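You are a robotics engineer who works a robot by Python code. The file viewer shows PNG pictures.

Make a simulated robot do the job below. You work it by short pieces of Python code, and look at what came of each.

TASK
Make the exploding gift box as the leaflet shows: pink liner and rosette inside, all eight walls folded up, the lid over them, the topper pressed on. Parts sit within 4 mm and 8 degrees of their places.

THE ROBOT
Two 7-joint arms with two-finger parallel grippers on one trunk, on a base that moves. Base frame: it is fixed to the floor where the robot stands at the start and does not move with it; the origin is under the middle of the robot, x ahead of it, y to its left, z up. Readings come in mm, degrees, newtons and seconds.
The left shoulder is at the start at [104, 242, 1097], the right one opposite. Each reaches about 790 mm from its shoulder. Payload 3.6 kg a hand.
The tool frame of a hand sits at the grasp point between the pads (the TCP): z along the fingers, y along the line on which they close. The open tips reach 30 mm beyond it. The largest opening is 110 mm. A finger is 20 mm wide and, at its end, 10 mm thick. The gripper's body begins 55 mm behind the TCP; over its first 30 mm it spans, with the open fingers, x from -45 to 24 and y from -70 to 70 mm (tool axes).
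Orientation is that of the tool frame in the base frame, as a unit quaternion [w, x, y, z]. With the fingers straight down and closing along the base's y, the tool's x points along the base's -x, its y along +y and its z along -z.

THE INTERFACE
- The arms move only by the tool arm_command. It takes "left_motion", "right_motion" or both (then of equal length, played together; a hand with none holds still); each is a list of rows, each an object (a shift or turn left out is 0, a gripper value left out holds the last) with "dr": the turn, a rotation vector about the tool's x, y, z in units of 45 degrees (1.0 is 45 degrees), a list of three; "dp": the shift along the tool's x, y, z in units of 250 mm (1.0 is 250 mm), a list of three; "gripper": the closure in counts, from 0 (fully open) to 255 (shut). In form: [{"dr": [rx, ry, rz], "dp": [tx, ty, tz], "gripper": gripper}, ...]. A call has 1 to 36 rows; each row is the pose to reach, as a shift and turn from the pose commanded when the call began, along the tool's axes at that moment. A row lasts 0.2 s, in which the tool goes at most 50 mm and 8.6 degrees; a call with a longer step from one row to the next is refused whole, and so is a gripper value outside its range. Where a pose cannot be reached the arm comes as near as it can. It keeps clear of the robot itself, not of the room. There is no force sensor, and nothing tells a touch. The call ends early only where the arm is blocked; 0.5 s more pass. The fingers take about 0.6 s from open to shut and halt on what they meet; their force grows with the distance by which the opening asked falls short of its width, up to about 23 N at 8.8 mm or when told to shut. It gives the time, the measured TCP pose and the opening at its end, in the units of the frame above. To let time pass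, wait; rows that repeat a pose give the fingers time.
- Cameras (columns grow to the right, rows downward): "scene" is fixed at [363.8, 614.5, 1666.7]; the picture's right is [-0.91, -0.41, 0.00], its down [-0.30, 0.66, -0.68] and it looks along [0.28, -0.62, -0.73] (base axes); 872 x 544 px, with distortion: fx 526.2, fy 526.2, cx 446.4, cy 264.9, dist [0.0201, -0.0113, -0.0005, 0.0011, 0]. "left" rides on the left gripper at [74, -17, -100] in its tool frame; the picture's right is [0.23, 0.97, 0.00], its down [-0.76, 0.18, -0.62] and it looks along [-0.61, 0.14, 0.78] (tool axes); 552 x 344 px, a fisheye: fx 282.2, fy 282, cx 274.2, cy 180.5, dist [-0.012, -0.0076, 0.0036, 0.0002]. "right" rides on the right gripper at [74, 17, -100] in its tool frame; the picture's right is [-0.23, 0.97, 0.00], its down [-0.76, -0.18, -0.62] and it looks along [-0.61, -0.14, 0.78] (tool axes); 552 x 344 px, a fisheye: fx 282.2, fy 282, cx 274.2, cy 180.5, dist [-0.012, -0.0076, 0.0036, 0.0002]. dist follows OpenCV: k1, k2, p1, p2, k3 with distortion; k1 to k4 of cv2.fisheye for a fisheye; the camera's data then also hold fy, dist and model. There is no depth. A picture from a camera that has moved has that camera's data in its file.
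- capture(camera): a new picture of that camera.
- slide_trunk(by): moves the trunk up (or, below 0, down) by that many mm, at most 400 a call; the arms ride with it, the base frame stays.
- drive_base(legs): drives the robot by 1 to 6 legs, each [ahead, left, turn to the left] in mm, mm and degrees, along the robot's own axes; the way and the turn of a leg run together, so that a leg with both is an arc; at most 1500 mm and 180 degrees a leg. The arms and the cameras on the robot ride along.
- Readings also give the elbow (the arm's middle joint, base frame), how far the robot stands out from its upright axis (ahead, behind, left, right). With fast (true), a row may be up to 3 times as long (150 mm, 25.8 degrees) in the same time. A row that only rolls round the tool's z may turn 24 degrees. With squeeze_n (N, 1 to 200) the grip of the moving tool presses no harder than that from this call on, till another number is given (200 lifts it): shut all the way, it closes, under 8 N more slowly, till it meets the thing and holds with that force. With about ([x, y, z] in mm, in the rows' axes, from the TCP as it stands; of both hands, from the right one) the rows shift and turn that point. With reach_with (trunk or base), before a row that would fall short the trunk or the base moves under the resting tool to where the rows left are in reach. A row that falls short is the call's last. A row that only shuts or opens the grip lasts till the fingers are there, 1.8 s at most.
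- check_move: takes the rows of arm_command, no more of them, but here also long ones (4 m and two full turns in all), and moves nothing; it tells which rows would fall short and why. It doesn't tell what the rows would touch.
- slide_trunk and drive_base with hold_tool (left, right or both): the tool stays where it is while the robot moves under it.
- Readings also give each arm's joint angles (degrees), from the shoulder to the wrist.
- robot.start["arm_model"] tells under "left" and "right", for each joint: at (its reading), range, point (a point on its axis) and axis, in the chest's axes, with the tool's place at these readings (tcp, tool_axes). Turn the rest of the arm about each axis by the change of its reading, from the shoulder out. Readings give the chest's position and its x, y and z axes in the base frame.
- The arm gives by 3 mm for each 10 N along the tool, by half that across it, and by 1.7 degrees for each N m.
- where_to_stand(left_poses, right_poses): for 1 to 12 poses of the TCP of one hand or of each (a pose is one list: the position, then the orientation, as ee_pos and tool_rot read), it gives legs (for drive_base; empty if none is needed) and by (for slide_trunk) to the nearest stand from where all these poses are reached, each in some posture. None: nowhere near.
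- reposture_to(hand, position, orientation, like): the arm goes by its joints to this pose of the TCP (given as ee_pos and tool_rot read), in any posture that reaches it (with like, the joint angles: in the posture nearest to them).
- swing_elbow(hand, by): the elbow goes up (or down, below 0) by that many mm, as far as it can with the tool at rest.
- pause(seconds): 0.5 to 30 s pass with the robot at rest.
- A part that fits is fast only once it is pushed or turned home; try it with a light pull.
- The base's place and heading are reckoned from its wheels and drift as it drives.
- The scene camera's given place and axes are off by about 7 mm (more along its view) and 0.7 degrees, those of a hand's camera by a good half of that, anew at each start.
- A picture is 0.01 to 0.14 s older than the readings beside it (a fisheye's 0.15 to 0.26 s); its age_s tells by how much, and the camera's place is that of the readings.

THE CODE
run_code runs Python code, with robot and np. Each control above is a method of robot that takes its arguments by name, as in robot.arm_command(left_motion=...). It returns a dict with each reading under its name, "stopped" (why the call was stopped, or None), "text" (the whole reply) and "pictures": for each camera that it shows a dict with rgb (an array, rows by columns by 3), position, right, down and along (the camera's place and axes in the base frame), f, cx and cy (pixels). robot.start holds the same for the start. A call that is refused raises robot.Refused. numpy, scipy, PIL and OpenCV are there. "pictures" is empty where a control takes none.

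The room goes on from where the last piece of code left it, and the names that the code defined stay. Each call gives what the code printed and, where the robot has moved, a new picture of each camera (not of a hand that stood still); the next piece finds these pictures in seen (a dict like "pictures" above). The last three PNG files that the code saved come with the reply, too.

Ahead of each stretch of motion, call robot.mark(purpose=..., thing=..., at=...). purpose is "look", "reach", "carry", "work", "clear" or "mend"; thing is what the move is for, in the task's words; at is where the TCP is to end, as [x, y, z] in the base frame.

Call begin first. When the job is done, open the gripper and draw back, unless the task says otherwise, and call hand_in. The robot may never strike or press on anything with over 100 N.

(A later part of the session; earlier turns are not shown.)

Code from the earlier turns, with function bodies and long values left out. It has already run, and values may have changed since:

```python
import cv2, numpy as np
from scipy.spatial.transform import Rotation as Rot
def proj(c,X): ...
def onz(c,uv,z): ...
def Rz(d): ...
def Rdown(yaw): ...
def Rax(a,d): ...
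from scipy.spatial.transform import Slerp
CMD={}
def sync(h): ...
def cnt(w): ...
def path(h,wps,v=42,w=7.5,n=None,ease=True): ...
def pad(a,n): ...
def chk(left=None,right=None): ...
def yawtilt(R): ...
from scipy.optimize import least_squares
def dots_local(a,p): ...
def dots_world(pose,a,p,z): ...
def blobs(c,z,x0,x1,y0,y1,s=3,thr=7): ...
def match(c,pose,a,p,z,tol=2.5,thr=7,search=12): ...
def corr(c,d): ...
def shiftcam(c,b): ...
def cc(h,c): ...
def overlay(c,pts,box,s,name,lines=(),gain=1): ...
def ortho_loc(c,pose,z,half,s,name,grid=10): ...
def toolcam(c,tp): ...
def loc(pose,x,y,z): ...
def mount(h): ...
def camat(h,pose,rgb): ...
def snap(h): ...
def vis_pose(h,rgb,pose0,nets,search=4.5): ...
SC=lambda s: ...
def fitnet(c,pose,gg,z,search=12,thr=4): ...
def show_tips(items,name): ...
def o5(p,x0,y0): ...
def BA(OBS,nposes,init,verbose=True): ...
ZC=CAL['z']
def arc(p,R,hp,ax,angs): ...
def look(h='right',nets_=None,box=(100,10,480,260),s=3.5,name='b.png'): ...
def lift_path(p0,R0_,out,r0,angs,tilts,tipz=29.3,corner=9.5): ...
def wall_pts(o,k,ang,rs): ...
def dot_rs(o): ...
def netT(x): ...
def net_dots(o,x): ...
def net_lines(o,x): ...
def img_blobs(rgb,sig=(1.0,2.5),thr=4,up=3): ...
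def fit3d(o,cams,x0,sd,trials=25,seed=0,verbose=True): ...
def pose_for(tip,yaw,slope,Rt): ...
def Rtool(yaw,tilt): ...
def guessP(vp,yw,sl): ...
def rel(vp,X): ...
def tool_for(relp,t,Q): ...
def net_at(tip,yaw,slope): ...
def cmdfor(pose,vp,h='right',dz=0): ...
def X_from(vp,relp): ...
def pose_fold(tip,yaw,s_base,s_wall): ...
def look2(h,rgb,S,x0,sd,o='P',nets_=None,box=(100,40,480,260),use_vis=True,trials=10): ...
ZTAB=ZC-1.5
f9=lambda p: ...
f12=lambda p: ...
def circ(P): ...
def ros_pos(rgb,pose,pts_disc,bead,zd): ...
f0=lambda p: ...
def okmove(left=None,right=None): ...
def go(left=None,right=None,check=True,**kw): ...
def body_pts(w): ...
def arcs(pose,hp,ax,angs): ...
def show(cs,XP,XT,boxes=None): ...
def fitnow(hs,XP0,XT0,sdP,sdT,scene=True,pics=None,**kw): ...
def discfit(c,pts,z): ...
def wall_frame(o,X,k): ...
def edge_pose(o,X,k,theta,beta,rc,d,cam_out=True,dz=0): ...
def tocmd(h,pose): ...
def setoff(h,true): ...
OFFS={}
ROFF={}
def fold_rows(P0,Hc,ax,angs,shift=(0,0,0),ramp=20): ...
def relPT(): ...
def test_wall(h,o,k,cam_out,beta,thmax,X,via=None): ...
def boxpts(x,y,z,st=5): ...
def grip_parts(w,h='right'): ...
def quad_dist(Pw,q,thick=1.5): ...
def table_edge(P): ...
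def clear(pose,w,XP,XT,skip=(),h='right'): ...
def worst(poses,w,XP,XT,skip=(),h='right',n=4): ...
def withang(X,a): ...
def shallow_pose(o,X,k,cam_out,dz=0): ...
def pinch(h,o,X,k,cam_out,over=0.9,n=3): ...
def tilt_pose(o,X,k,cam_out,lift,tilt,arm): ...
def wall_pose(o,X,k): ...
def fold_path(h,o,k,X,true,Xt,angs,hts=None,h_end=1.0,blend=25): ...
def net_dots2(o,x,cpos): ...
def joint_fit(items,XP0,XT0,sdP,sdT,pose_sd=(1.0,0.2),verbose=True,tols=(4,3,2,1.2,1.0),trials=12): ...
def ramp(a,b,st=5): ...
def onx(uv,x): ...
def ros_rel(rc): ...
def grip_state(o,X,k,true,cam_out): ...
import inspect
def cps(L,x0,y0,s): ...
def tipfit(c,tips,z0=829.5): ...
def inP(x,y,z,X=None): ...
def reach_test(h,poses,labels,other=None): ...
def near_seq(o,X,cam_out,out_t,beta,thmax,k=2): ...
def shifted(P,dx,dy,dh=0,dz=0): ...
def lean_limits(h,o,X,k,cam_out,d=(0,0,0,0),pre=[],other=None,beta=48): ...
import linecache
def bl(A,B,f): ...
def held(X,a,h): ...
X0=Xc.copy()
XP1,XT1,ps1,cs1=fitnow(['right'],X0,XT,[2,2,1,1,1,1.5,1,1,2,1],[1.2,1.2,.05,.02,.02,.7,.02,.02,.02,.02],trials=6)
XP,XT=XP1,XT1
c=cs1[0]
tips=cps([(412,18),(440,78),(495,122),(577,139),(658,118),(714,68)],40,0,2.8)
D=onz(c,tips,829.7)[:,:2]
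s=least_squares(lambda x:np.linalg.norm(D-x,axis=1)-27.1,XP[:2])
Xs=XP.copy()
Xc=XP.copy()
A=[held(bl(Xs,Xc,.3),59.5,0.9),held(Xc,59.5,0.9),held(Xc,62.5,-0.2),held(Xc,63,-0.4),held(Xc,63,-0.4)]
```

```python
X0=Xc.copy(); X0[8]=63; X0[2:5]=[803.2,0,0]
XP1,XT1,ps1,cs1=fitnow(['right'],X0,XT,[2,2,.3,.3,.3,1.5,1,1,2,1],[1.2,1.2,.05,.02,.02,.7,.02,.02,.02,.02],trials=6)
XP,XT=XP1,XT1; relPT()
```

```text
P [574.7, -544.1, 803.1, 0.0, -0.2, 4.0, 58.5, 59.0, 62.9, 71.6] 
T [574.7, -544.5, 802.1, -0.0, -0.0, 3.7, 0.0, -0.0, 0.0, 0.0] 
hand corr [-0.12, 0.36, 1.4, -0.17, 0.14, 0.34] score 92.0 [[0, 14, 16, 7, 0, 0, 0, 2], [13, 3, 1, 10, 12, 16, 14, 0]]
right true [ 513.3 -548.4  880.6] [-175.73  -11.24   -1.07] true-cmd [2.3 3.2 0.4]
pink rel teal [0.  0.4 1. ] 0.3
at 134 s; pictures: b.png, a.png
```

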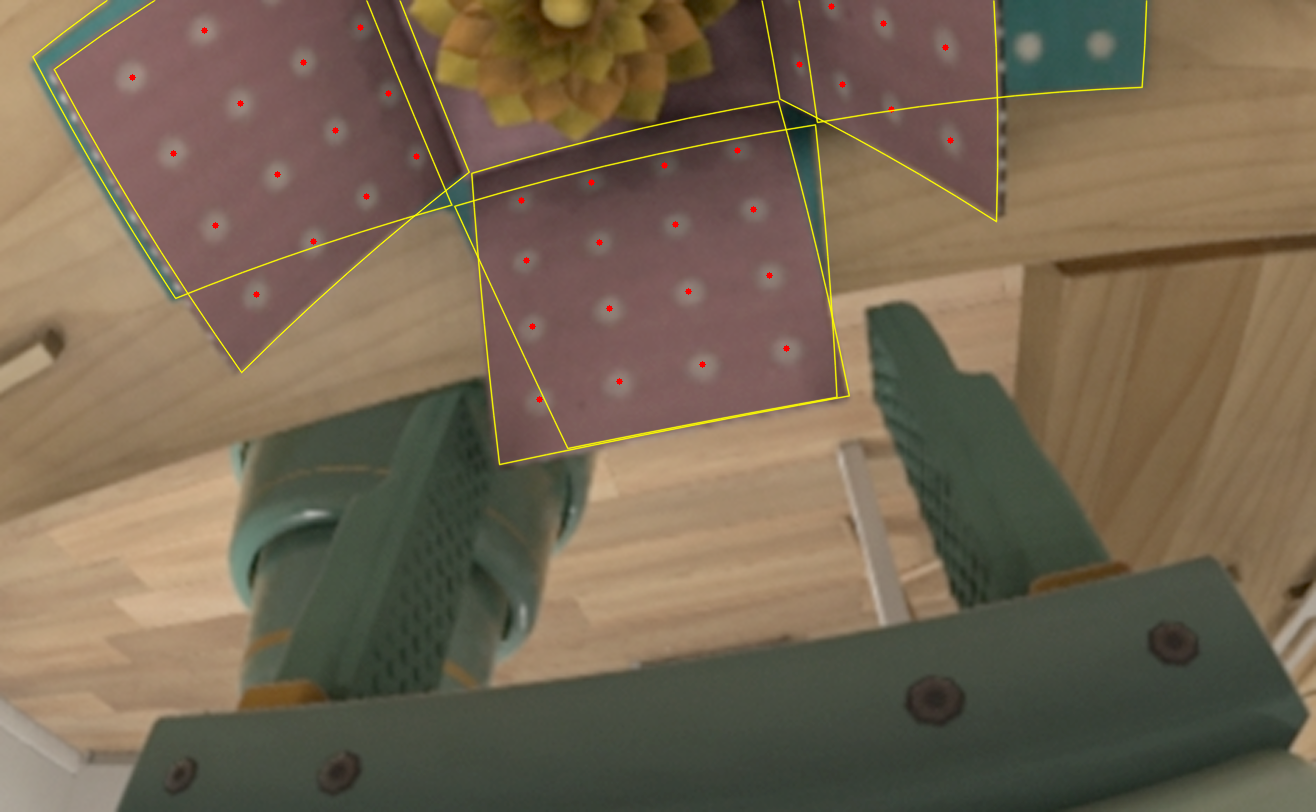

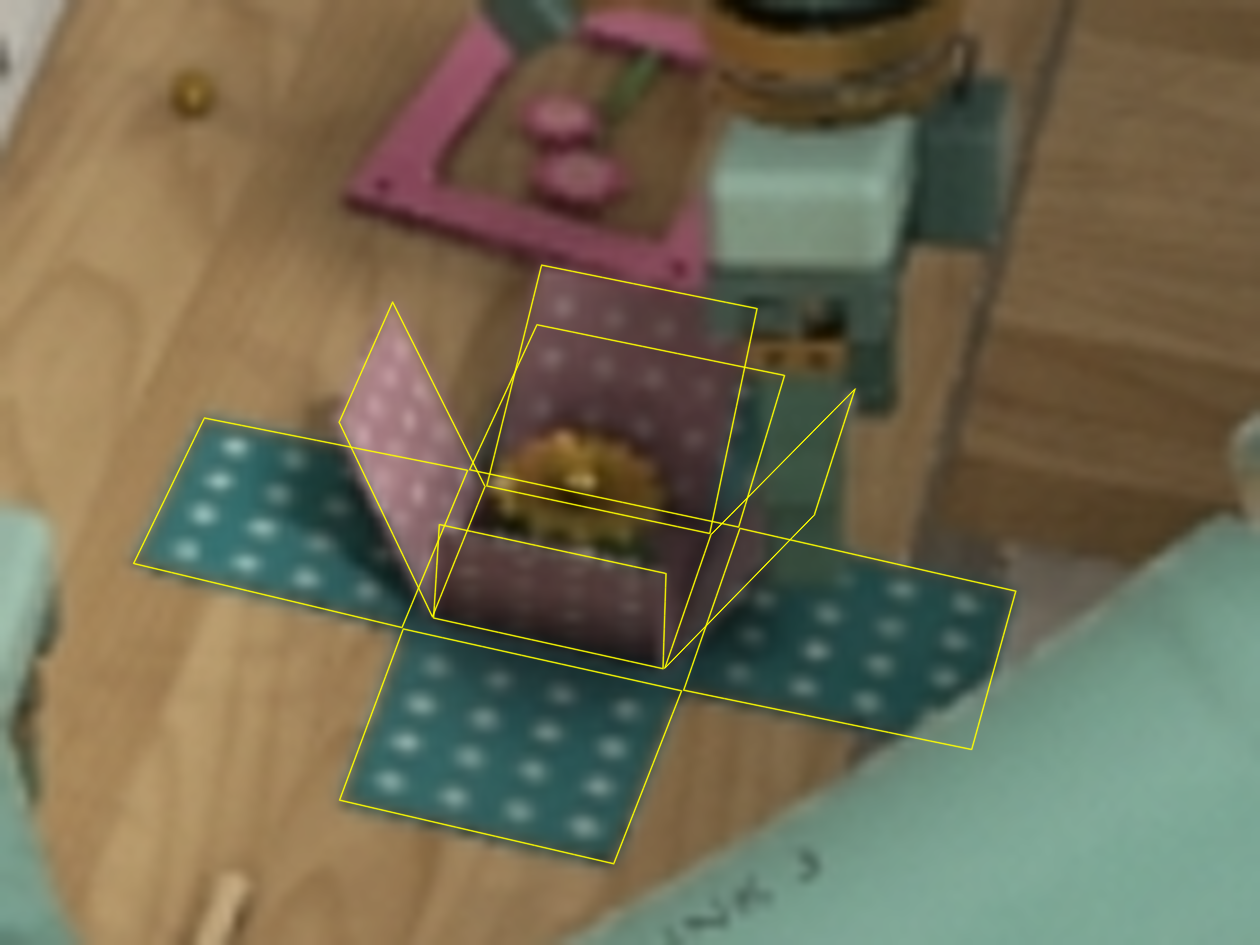

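```python
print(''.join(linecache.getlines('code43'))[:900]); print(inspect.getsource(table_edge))
c=cs1[0]
E=onz(c,cps([(10,523),(120,478),(230,440),(900,287),(1000,264)],40,0,2.8),ZTAB); print('edge',E.round(1),(Rz(-XT[5])@(E-XT[:3]).T)[0].round(1))
setoff('right',ps1[0]); OFFS['right']=np.array([1.2,3.0,-1.0])
from scipy.spatial import cKDTree
def boxframe(X,yaw=None):
    yaw=((X[5]+45)%90-45) if yaw is None else yaw
    return np.array([X[0],X[1],ZC]),Rz(yaw),yaw
def Upose(X,u,z,lean=45,v=0):
    """right hand, camera up, leaning toward the robot; its upper fingertip corner at (u,v,z) in the box frame"""
    C,Q,yaw=boxframe(X); R=Rax(Q[:,1],-lean)@Rdown(180+yaw)
    return C+Q@np.array([u,v,z])-R@np.array([9.5,0,29.3]),R
def push_uz(th,s=17,lean=45):
    t=np.radians(th); l=np.radians(lean); Hh=np.array([-41.5,-0.75]); d=np.array([-np.cos(t),np.sin(t)]); no=np.array([-np.sin(t),-np.cos(t)])
    if th<90-lean: return Hh+82*d+0.75*no+s*np.array([np.sin(l),-np.cos(l)])
    return Hh+(82-s)*d+0.75*no
def holder(C,yaw,h,lean=12):
    Q=Rz(yaw); R=Rax(Q[:,1],lean)@Rdown(180+yaw)
    tip=np.array([C[0],C[1],803.5+h]); tip=tip-Q[:,0]*np.tan(np.radians(lean))*(26-min(h,26))
    return tip-R[:,2]*29.3,R
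def hands_clear(pl,wl,pr,wr):
    out={}
    for a,A in grip_parts(wl,'left').items():
        t=cKDTree(pl[0]+A@pl[1].T)
        for b,B in grip_parts(wr,'right').items(): out[f'L{a}-R{b}']=round(float(t.query(pr[0]+B@pr[1].T)[0].min()),1)
    return sorted(out.items(),key=lambda x:x[1])[:3]
def orbit(pose,C,a): Q=Rz(a); C=np.array([C[0],C[1],0]); return C+Q@(pose[0]-C),Q@pose[1]
Hh=holder(XP[:2],XT[5],20); print(Hh[0],Hh[1][:,2])
PU=[Upose(XT,-140,14)]+[Upose(XT,*push_uz(t)) for t in (0,15,30,45,60,75,90,100,108)]
print(Upose(XT,-140,14)[1][:,2])
for p in PU[-3:]: print(hands_clear(Hh,52,p,50))
Gp=Upose(XT,-50,58); Hu=holder(XP[:2],XT[5],42)
for a in (0,30,60,90): print(a,hands_clear(Hu,58,orbit(Gp,XT,a),80))
R_=[CMD['right']]*0+PU+[Gp]+[orbit(Gp,XT,a) for a in (15,30,45,60,75,90)]
L_=[tocmd('left',(np.array([640,-400,960.]),Rdown(139))),tocmd('left',holder(XP[:2],XT[5],90)),tocmd('left',Hh)]
print(reach_test('right',R_,list(range(len(R_))),other=L_))
```

```text
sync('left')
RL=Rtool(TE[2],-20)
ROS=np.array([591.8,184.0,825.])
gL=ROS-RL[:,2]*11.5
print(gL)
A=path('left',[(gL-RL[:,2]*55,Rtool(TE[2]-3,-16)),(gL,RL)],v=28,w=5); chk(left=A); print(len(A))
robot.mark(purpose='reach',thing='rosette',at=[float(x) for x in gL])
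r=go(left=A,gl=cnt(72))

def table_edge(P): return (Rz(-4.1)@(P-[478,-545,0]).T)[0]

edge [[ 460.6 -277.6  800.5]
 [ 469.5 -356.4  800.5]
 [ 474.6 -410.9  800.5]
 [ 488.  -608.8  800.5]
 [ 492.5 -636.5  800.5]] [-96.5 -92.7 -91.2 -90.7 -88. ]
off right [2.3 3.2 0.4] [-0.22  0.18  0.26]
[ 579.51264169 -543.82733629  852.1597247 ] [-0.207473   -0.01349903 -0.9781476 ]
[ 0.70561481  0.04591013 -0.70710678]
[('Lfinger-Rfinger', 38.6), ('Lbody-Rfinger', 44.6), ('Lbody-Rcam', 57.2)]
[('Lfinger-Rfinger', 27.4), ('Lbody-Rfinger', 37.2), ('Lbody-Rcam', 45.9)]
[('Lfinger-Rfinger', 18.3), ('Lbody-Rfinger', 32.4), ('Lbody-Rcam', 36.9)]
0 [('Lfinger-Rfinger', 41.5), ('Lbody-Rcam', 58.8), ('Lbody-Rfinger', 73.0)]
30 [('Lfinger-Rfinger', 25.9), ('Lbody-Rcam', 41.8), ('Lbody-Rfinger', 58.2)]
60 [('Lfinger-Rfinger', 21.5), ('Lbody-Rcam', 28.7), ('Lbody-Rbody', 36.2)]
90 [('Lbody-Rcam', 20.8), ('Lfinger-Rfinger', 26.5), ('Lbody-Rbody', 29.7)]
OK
at 134 s; pictures: scene
```

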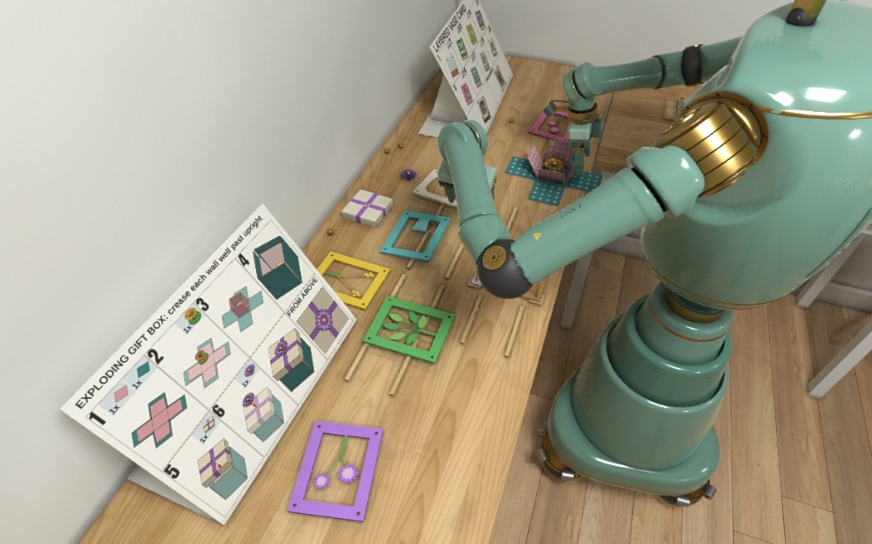

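```python
OFFS['right']=np.array([0.8,2.6,-1.6]); ROFF['right']=np.array([0.2,0,0.])
ros=inP(3.0,-1.0,0)
Hv=holder(ros[:2]+Rz(XT[5])[:2,1]*1.5,XT[5],20); Hv=(Hv[0]-Hv[1][:,2]*30,Hv[1])
Hm=(Hv[0]-Hv[1][:,2]*42+[0,25,0],Hv[1])
Rm=Slerp([0,1],Rot.from_matrix([CMD['left'][1],Hv[1]]))(0.62).as_matrix()
Lp=path('left',[(np.array([640,-400,950.]),Rm),tocmd('left',Hm),tocmd('left',Hv)],v=34,w=7.5); Lp+=Lp[-1:]
Rp=path('right',[tocmd('right',p) for p in (Upose(XT,-92,52,5),Upose(XT,-128,30,35),Upose(XT,-143,8),Upose(XT,-115,-18))],v=22,w=7)
print(len(Lp),len(Rp)); n=max(len(Lp),len(Rp)); Lp=pad(Lp,n); Rp=pad(Rp,n)
print([hands_clear(a,62,b,70)[0][1] for a,b in zip(Lp,Rp)])
print(worst(Lp,62,XP,XT,h='left'),worst([(p[0]+OFFS['right'],p[1]) for p in Rp[3:]],50,XP,XT))
robot.mark(purpose='reach',thing='rosette and near teal wall',at=[float(x) for x in Hv[0]])
r=go(left=Lp,right=Rp,gl=cnt(61),gr=[None]*4+[cnt(50)]*(n-4))
```

```text
17 12
[242.7, 228.0, 218.8, 214.0, 203.4, 197.0, 195.5, 193.9, 201.3, 181.4, 164.6, 153.4, 139.4, 126.8, 117.9, 114.9, 114.9]
[('finger-P3', (8.7, 16)), ('finger-ros', (14.5, 15)), ('finger-P1', (17.6, 14)), ('finger-P0', (38.5, 16))] [('finger-table', (17.8, 13)), ('finger-P2', (34.7, 0)), ('finger-P3', (68.3, 0)), ('finger-P1', (70.2, 0))]
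left t 137.4 pos [ 588.6 -543.5  883.3] err [ 0.4 -0.8  3.1] rot err [-0.1  0.1 -0. ] w 61.3 q [69.9, -17.3, -77.4, 36.4, -140.9, 102.4, 42.0] elb [513.8, -281.0, 1123.8]
right t 137.4 pos [ 433.3 -553.7  797.7] err [ 1.5  2.7 -1.9] rot err [ 0.2  0.4 -0.5] w 50.4 q [13.9, 50.4, -69.2, 121.0, -1.6, -59.3, -96.4] elb [120.3, -765.9, 1028.6]
at 137 s; pictures: scene, right, left
```

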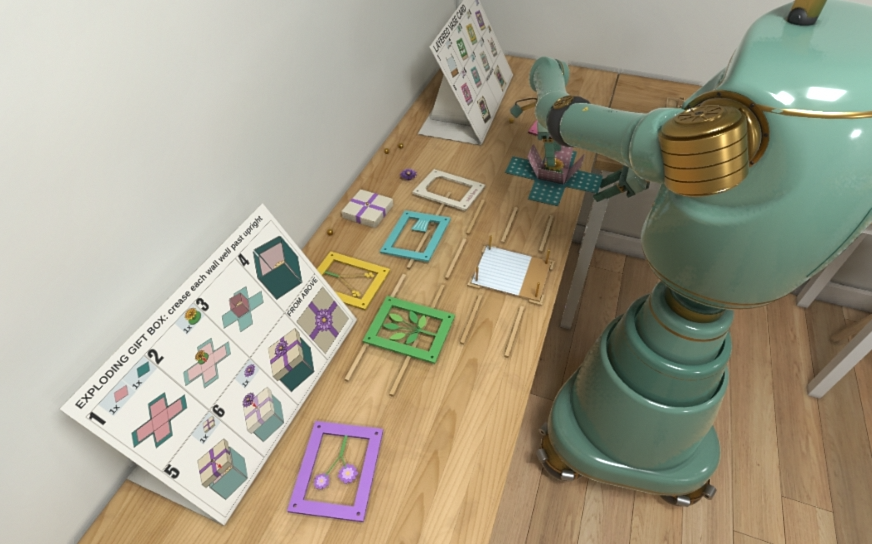

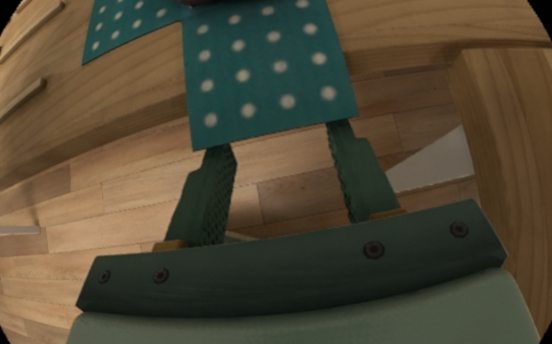

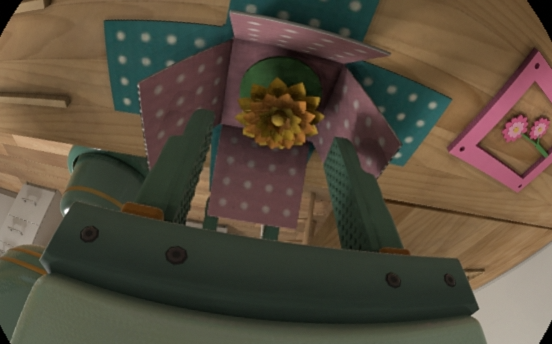

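```python
XP1,XT1,ps1,cs1=fitnow(['left','right'],XP,XT,[1,1,.2,.2,.2,.7,1,1,1,1],[1,1,.05,.02,.02,.5,.02,.02,.5,.02],trials=6)
XP,XT=XP1,XT1; relPT()
```

```text
P [574.9, -545.1, 802.4, -0.2, -0.1, 3.9, 58.8, 59.5, 63.1, 71.8] 
T [574.7, -544.5, 802.1, -0.0, -0.0, 3.7, 0.0, -0.0, -0.1, 0.0] 
hand corr [-2.3, 0.46, -0.09, -0.06, 0.21, 0.08, -0.19, 1.01, 1.17, -0.44, -0.07, -0.44] score 116.0 [[12, 11, 15, 10, 1, 8, 0, 8], [0, 0, 0, 0, 0, 8, 12, 0], [4, 3, 0, 6, 12, 16, 16, 0]]
left true [ 586.8 -541.8  883.2] [-176.22  -12.24   -0.92] true-cmd [-1.4  0.9  3. ]
right true [ 432.4 -551.9  799.9] [-177.2    44.56    1.67] true-cmd [0.7 4.5 0.3]
pink rel teal [ 0.2 -0.6  0.3] 0.2
at 137 s; pictures: b.png, c.png, a.png
```

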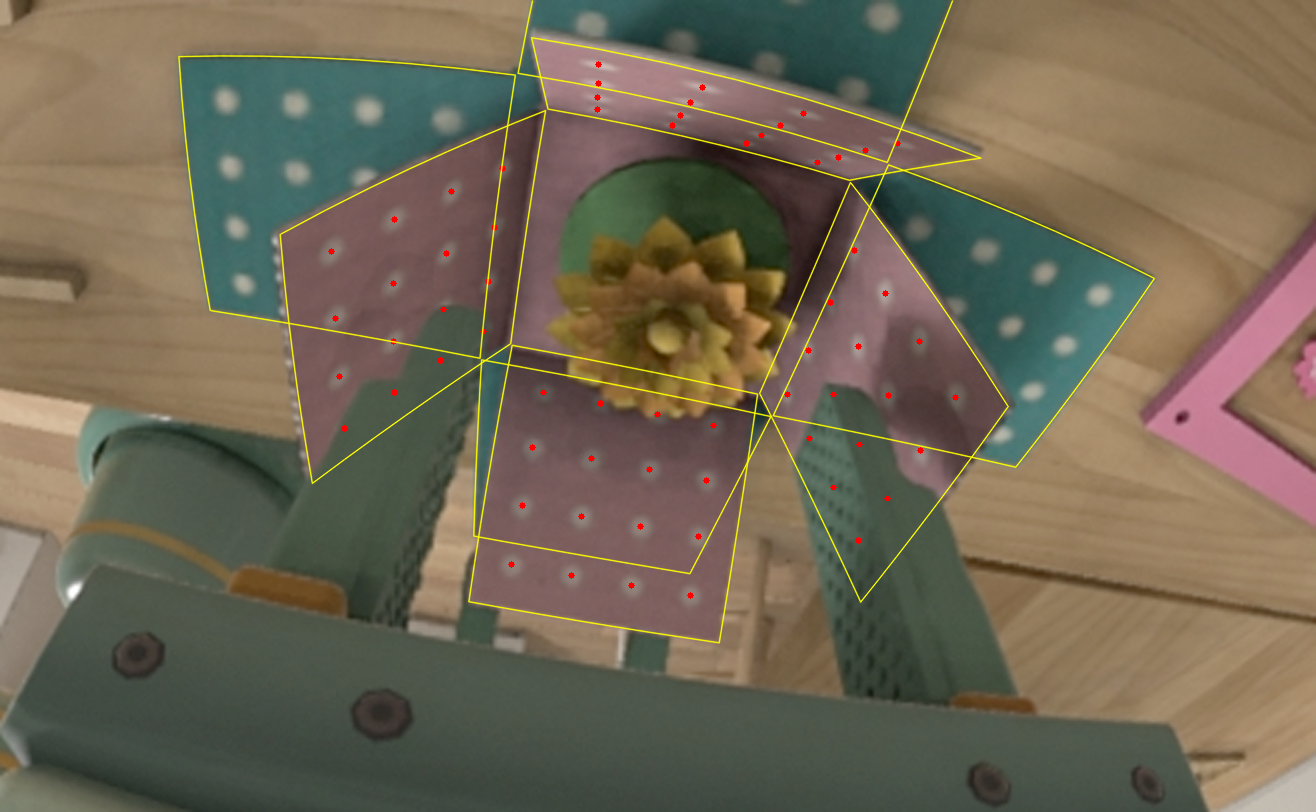

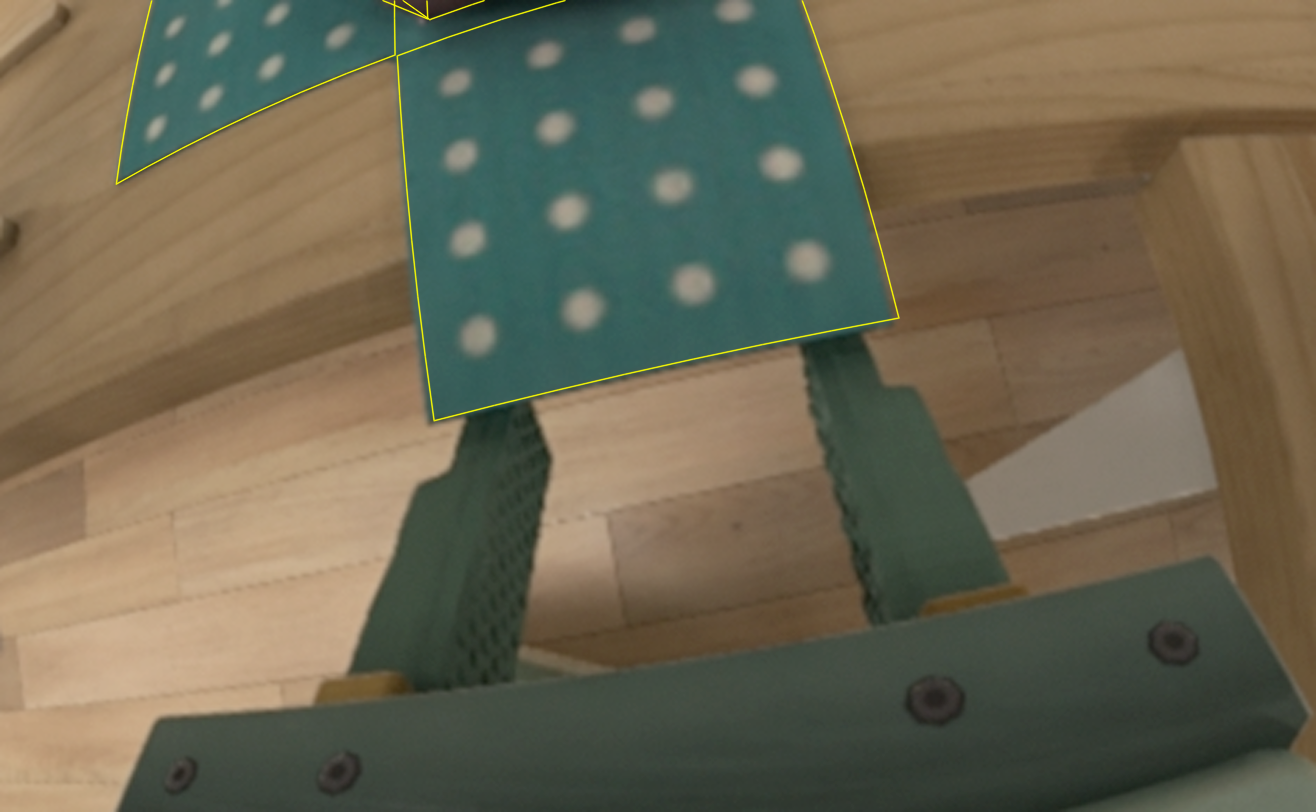

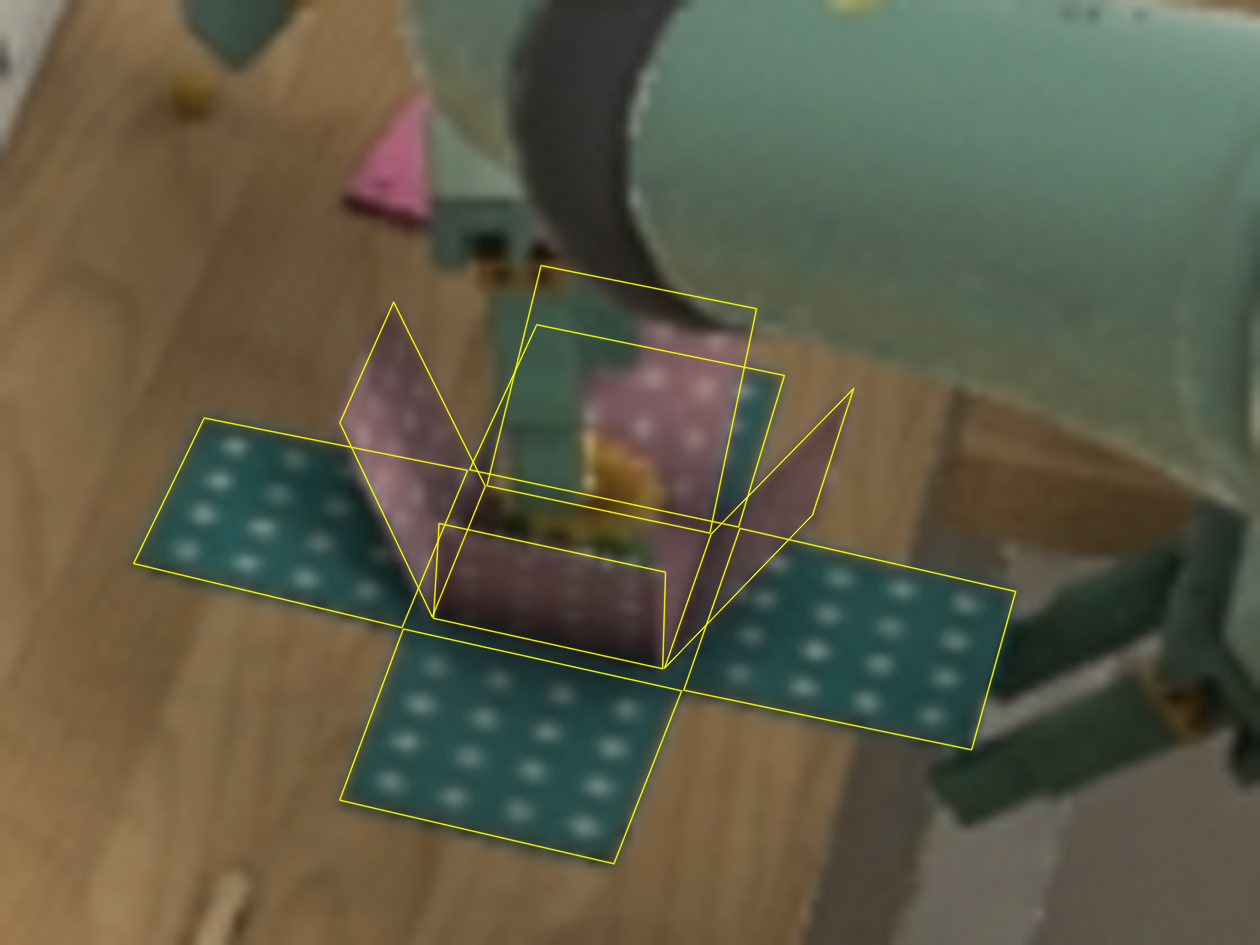

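```python
c=cs1[0]
d=discfit(c,cps([(560,250),(568,210),(600,176),(650,159),(700,161),(750,184),(780,220),(790,258)],40,0,2.8),804.5); ros_rel(d)
tips=cps([(664,216),(738,228),(786,272),(795,326),(548,328),(554,277),(596,236)],40,0,2.8)
D=onz(c,tips,829.2)[:,:2]; s=least_squares(lambda x:np.linalg.norm(D-x,axis=1)-27.1,XP[:2]); print(s.fun.round(1)); rr_=ros_rel(s.x)
F=onz(c,cps([(1143,418),(1316,235)],40,0,2.8),803); print('pink frame',F.round(), np.hypot(*(F[:,:2]-XT[:2]).T).round())
setoff('left',ps1[0]); OFFS['left']=np.array([-1.2,0.9,2.6])
setoff('right',ps1[1]); OFFS['right']=np.array([0.7,3.8,-0.4])
yw=XT[5]; ey=Rz(yw)[:,1]; ex=Rz(yw)[:,0]
rosw=0.5*(d+s.x)
H1=holder(rosw+ey[:2]*2.6,yw,21.5); H2=holder(rosw+ey[:2]*0.8,yw,21.5)
Lp=path('left',[tocmd('left',H1)],v=12); n=len(Lp)
robot.mark(purpose='reach',thing='rosette',at=[float(x) for x in H2[0]])
r=go(left=Lp+[tocmd('left',H1)]+[tocmd('left',H2)]*3,gl=[None]*n+[cnt(40)]*4,squeeze_n=10)
```

```text
rosette rel pink [ 3.2 -1.1]
[-0.2  0.6  0.1 -1.  -0.4 -0.  -0.4]
rosette rel pink [ 2.5 -1.8]
pink frame [[ 580. -698.  803.]
 [ 660. -705.  803.]] [153. 182.]
off left [-1.4  0.9  3. ] [-0.14  0.27  0.06]
off right [0.7 4.5 0.3] [-0.23  0.37 -0.93]
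left t 140.4 pos [ 582.3 -545.5  853.1] err [-1.8  0.6  2. ] rot err [ 0. -0. -0.] w 50.8 q [67.9, -22.5, -77.3, 25.3, -140.4, 96.9, 39.2] elb [493.0, -299.3, 1122.6]
at 140 s; pictures: scene, left
```

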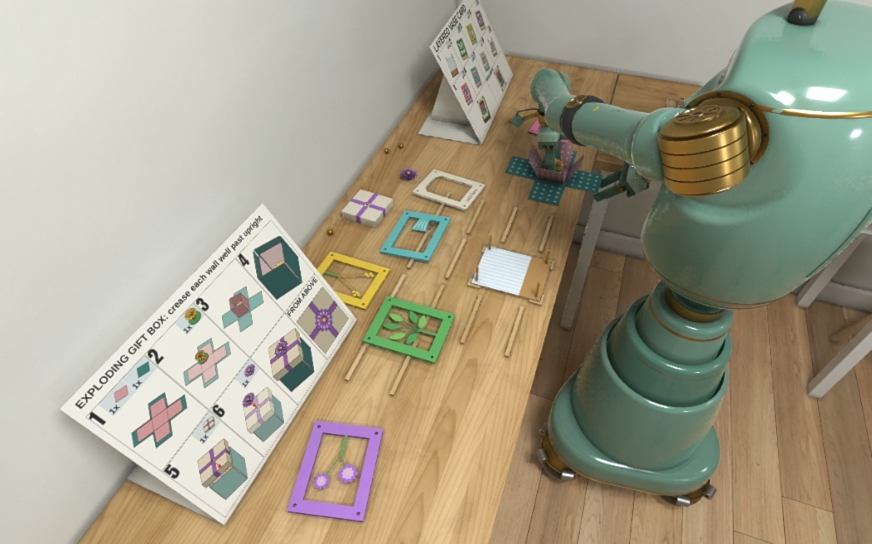

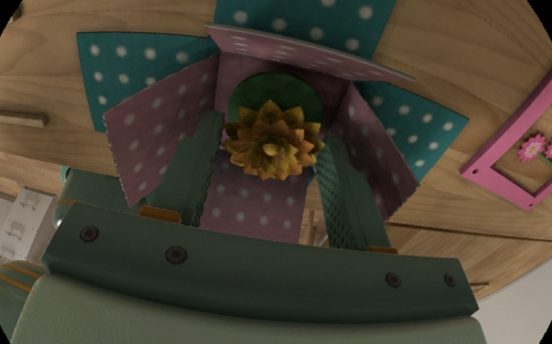

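```python
XP1,XT1,ps1,cs1=fitnow(['left'],XP,XT,[1,1,.2,.2,.2,.7,1,1,1,1],[1,1,.05,.02,.02,.5,.02,.02,.5,.02],trials=6)
XP,XT=XP1,XT1; relPT()
def green_fit(c,X,z=None,show_=False):
    """fit the rosette's green disc from its visible rim"""
    z=X[2]+1.5 if z is None else z; im=cv2.GaussianBlur(c['rgb'].astype(np.float32),(0,0),0.7)
    g=(im[...,1]-0.5*(im[...,0]+im[...,2]))/(im.mean(2)+8); gr=(im[...,1]-im[...,0])/(im.mean(2)+8)
    ctr=np.array(X[:2],float)
    for it,span in enumerate((9,4,2.5)):
        P=[]
        for a in np.radians(np.arange(0,360,4)):
            rs=27.1+np.arange(-span,span+.01,.25); W=np.c_[ctr[0]+rs*np.cos(a),ctr[1]+rs*np.sin(a),np.full(len(rs),z)]; u=proj(c,W)
            if (u<2).any() or (u[:,0]>c['rgb'].shape[1]-3).any() or (u[:,1]>c['rgb'].shape[0]-3).any(): continue
            v=cv2.remap(gr,u[:,:1].astype(np.float32),u[:,1:].astype(np.float32),cv2.INTER_LINEAR)[:,0]
            b=cv2.remap(g,u[:,:1].astype(np.float32),u[:,1:].astype(np.float32),cv2.INTER_LINEAR)[:,0]
            if v[-1]>-0.12 or b[-1]>0.0 or v.max()<0.18 or b.max()<0.25: continue
            i=np.where(v>0.18)[0][-1]; mid=0.5*(v[max(0,i-6):i+1].max()+v[i:].min()); j=i+np.argmax(v[i:]<mid) if v[i]>=mid else np.where(v[:i+1]>=mid)[0][-1]+1
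            P.append(W[j-1]+(W[j]-W[j-1])*(v[j-1]-mid)/(v[j-1]-v[j]+1e-9))
        P=np.array(P); s=least_squares(lambda x:np.linalg.norm(P[:,:2]-x,axis=1)-27.1,ctr,loss='soft_l1',f_scale=.4); ctr=s.x
    print('rim pts',len(P),'rms',np.sqrt(np.mean(s.fun**2)).round(2)); return ctr
d=green_fit(cs1[0],XP); ros_rel(d)
p=CMD['left']; chk(left=[(p[0]+[-3,0,1.5],p[1]),(p[0]+[-3,0,-4],p[1]),(p[0]+[0,-4,-6],p[1])])
```

```text
P [575.0, -545.7, 802.3, -0.5, 0.0, 4.0, 58.7, 59.5, 62.8, 71.7] 
T [575.1, -545.5, 802.1, -0.0, -0.0, 3.7, 0.0, -0.0, -0.1, 0.0] 
hand corr [0.11, -0.74, 0.8, -0.39, 0.05, 0.15] score 84.2 [[0, 11, 11, 8, 2, 6, 0, 7], [4, 2, 1, 7, 12, 16, 16, 0]]
left true [ 582.9 -545.   853.9] [-176.18  -11.75   -1.02] true-cmd [-1.2  1.   2.8]
pink rel teal [-0.1 -0.2  0.2] 0.3
rim pts 51 rms 0.24
rosette rel pink [ 3.2 -0.2]
every row is in reach
at 140 s; pictures: scene, b.png, a.png
```

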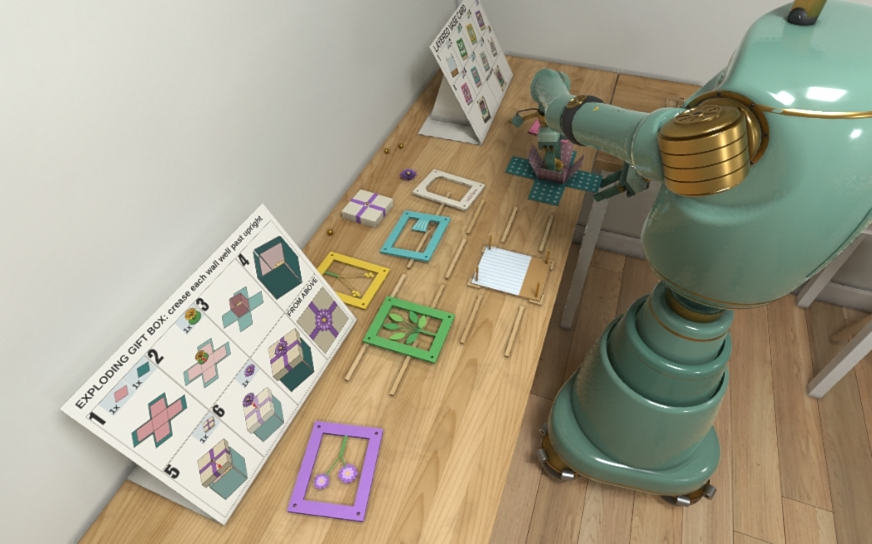

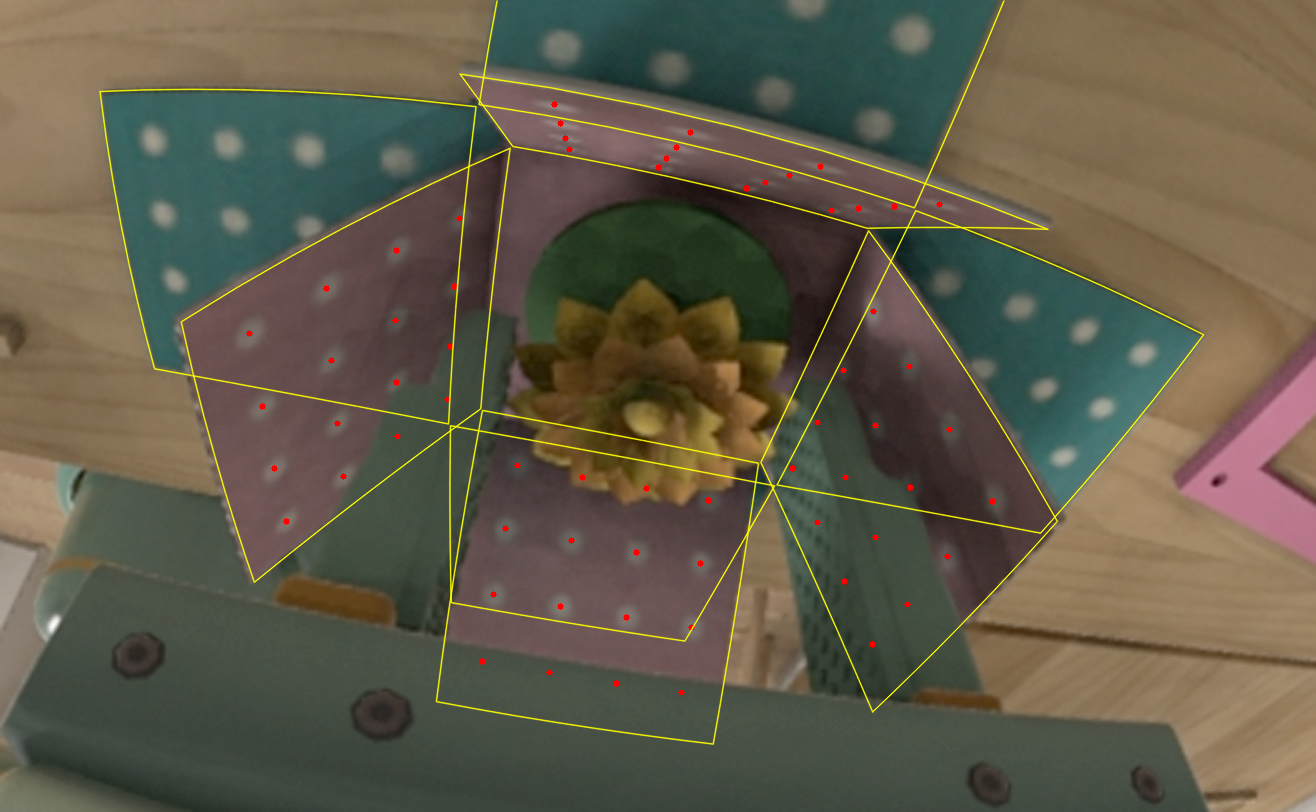

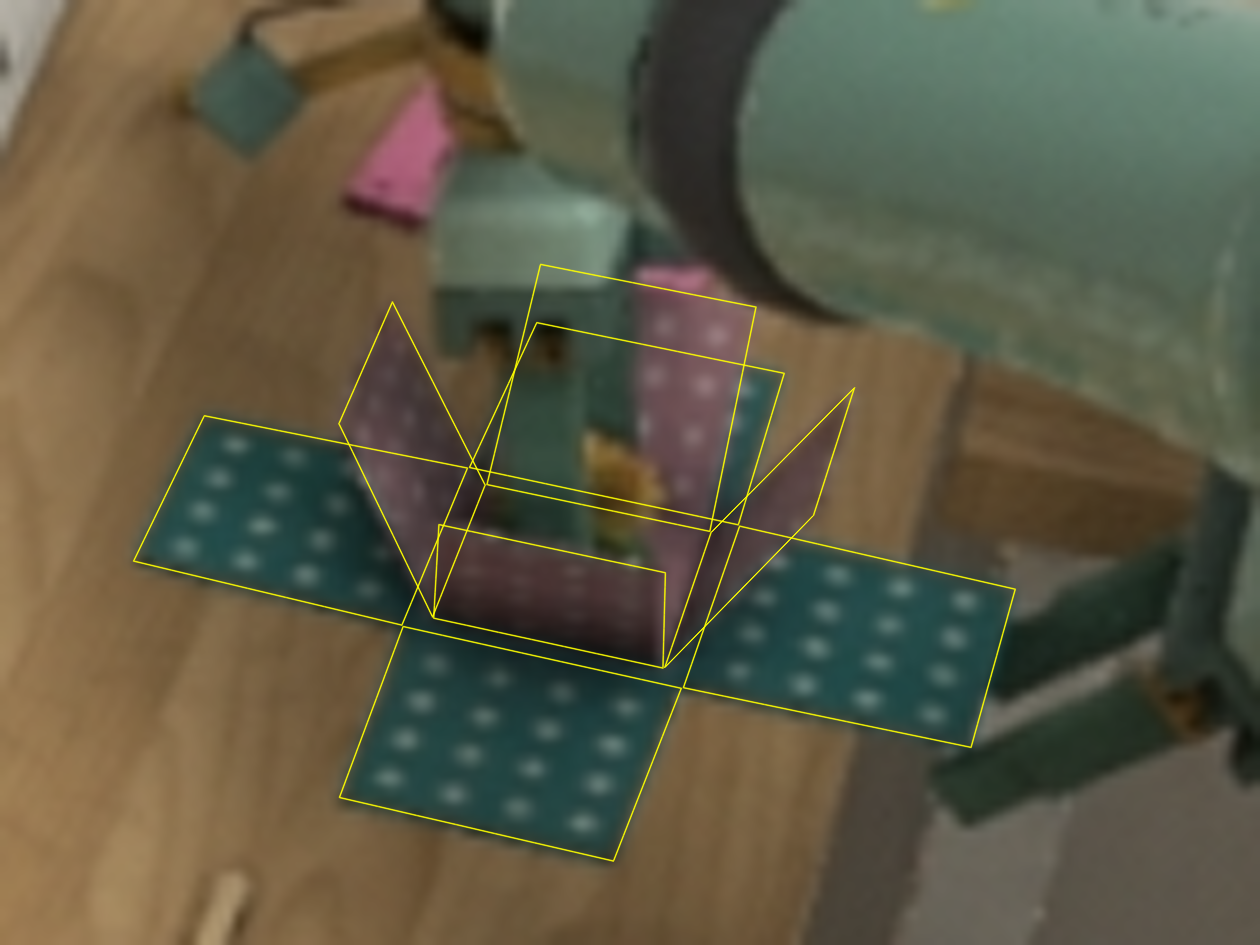

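```python
p0,R0_=CMD['left']; sh=-3.0*ex+0.2*ey
Lp=[(p0+[0,0,1.6],R0_),(p0+sh+[0,0,1.6],R0_),(p0+sh+[0,0,0.6],R0_),(p0+sh+[0,0,-1.2],R0_),(p0+sh+[0,0,-3.0],R0_),(p0+sh+[0,0,-3.0],R0_)]
robot.mark(purpose='work',thing='rosette',at=[float(x) for x in Lp[-1][0]])
r=go(left=Lp,squeeze_n=16)
```

```text
left t 141.8 pos [ 581.4 -545.5  854.1] err [0.3 0.6 6. ] rot err [ 0.  -0.   0.1] w 50.4 q [67.8, -22.4, -77.4, 25.7, -140.4, 97.0, 39.5] elb [492.7, -298.7, 1123.1]
at 142 s; pictures: scene
```

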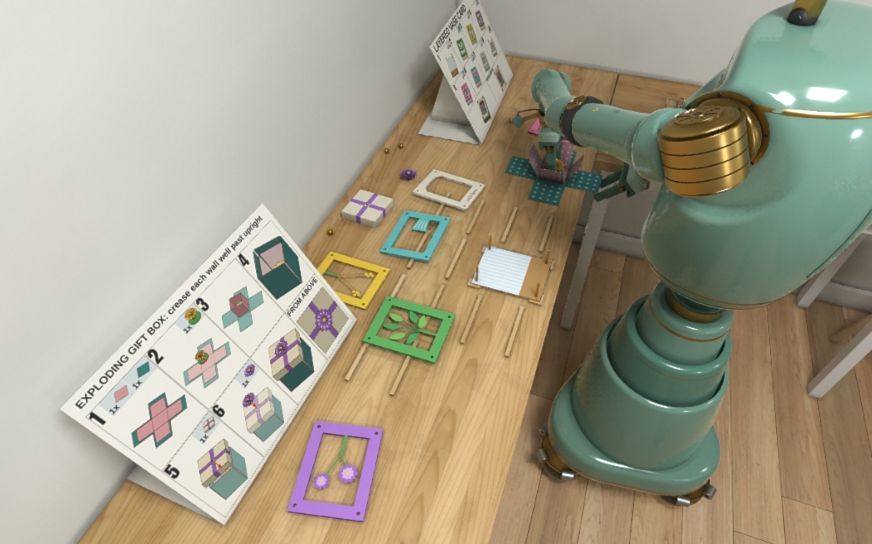

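```python
XP1,XT1,ps1,cs1=fitnow(['left'],XP,XT,[1,1,.2,.2,.2,.7,1,1,1,1],[1,1,.05,.02,.02,.5,.02,.02,.5,.02],trials=4)
XP,XT=XP1,XT1; relPT(); d=green_fit(cs1[0],XP); ros_rel(d)
```

```text
P [575.0, -546.1, 802.2, -0.7, -0.1, 4.1, 58.1, 59.4, 60.1, 71.9] 
T [575.0, -545.8, 802.1, -0.0, -0.0, 3.7, 0.0, 0.0, -0.1, 0.0] 
hand corr [-1.2, -0.12, -0.23, -0.42, 0.1, 0.1] score 83.3 [[0, 12, 10, 7, 2, 6, 0, 7], [5, 2, 2, 7, 12, 16, 15, 0]]
left true [ 580.7 -544.4  853.9] [-176.11  -11.79   -1.05] true-cmd [-0.4  1.7  5.8]
pink rel teal [-0.1 -0.4  0.1] 0.4
rim pts 50 rms 0.17
rosette rel pink [0.9 1.1]
at 142 s; pictures: b.png, a.png
```

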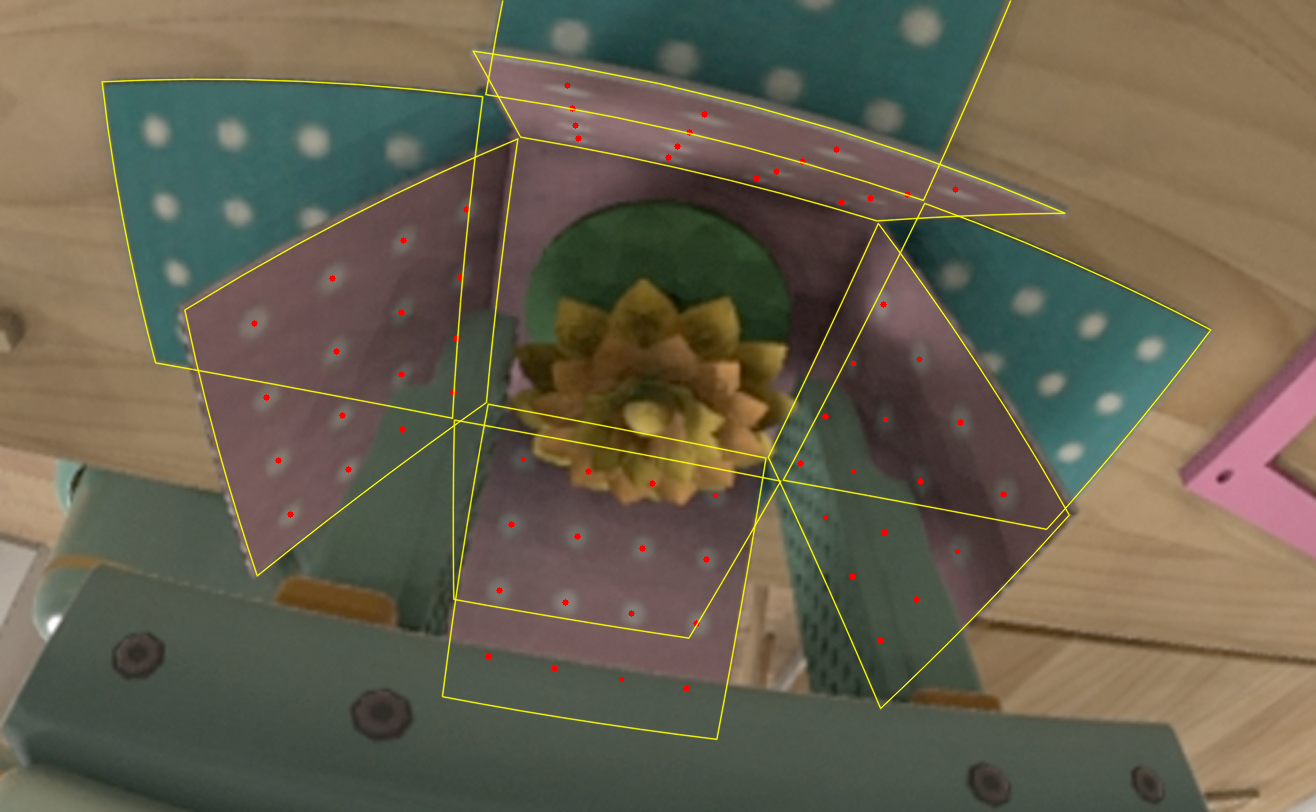

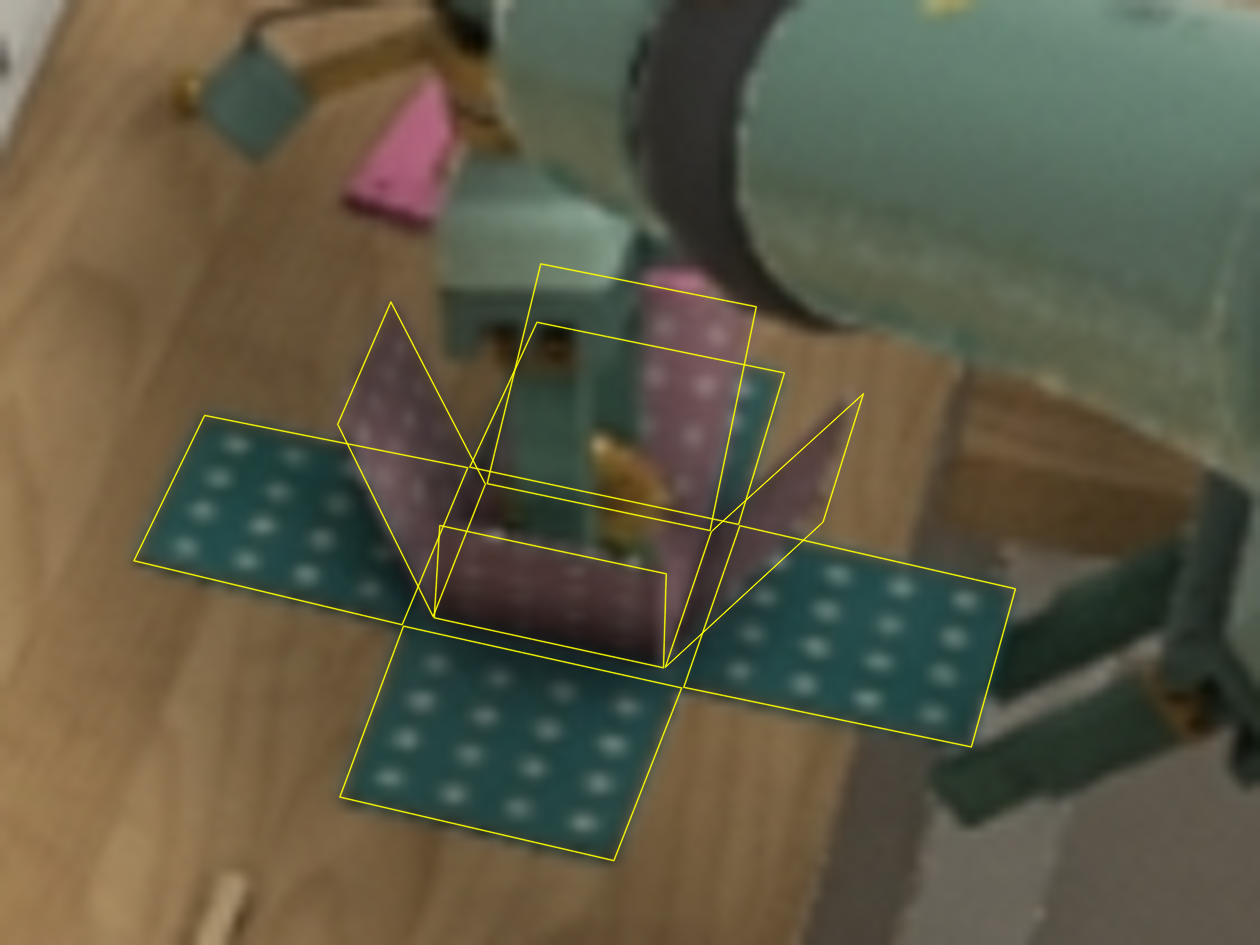

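```python
XT[:2]=[574.9,-545.2]
angs=ramp(-2,75,7)
PU=[Upose(XT,*push_uz(t)) for t in angs]
robot.mark(purpose='work',thing='near teal wall',at=[float(x) for x in Upose(XT,*push_uz(106))[0]])
r=go(right=[tocmd('right',p) for p in PU]); print(len(PU), r['left_ee_pos'])
```

```text
right t 144.9 pos [ 489.2 -552.3  876.2] err [ 1.3  2.3 -2. ] rot err [-0.1  0.2 -0.4] w 50.4 q [25.5, 49.5, -66.0, 128.7, 19.7, -70.6, -102.8] elb [158.7, -778.0, 1039.9]
14 [581.6, -545.8, 854.1]
at 145 s; pictures: scene, right
```

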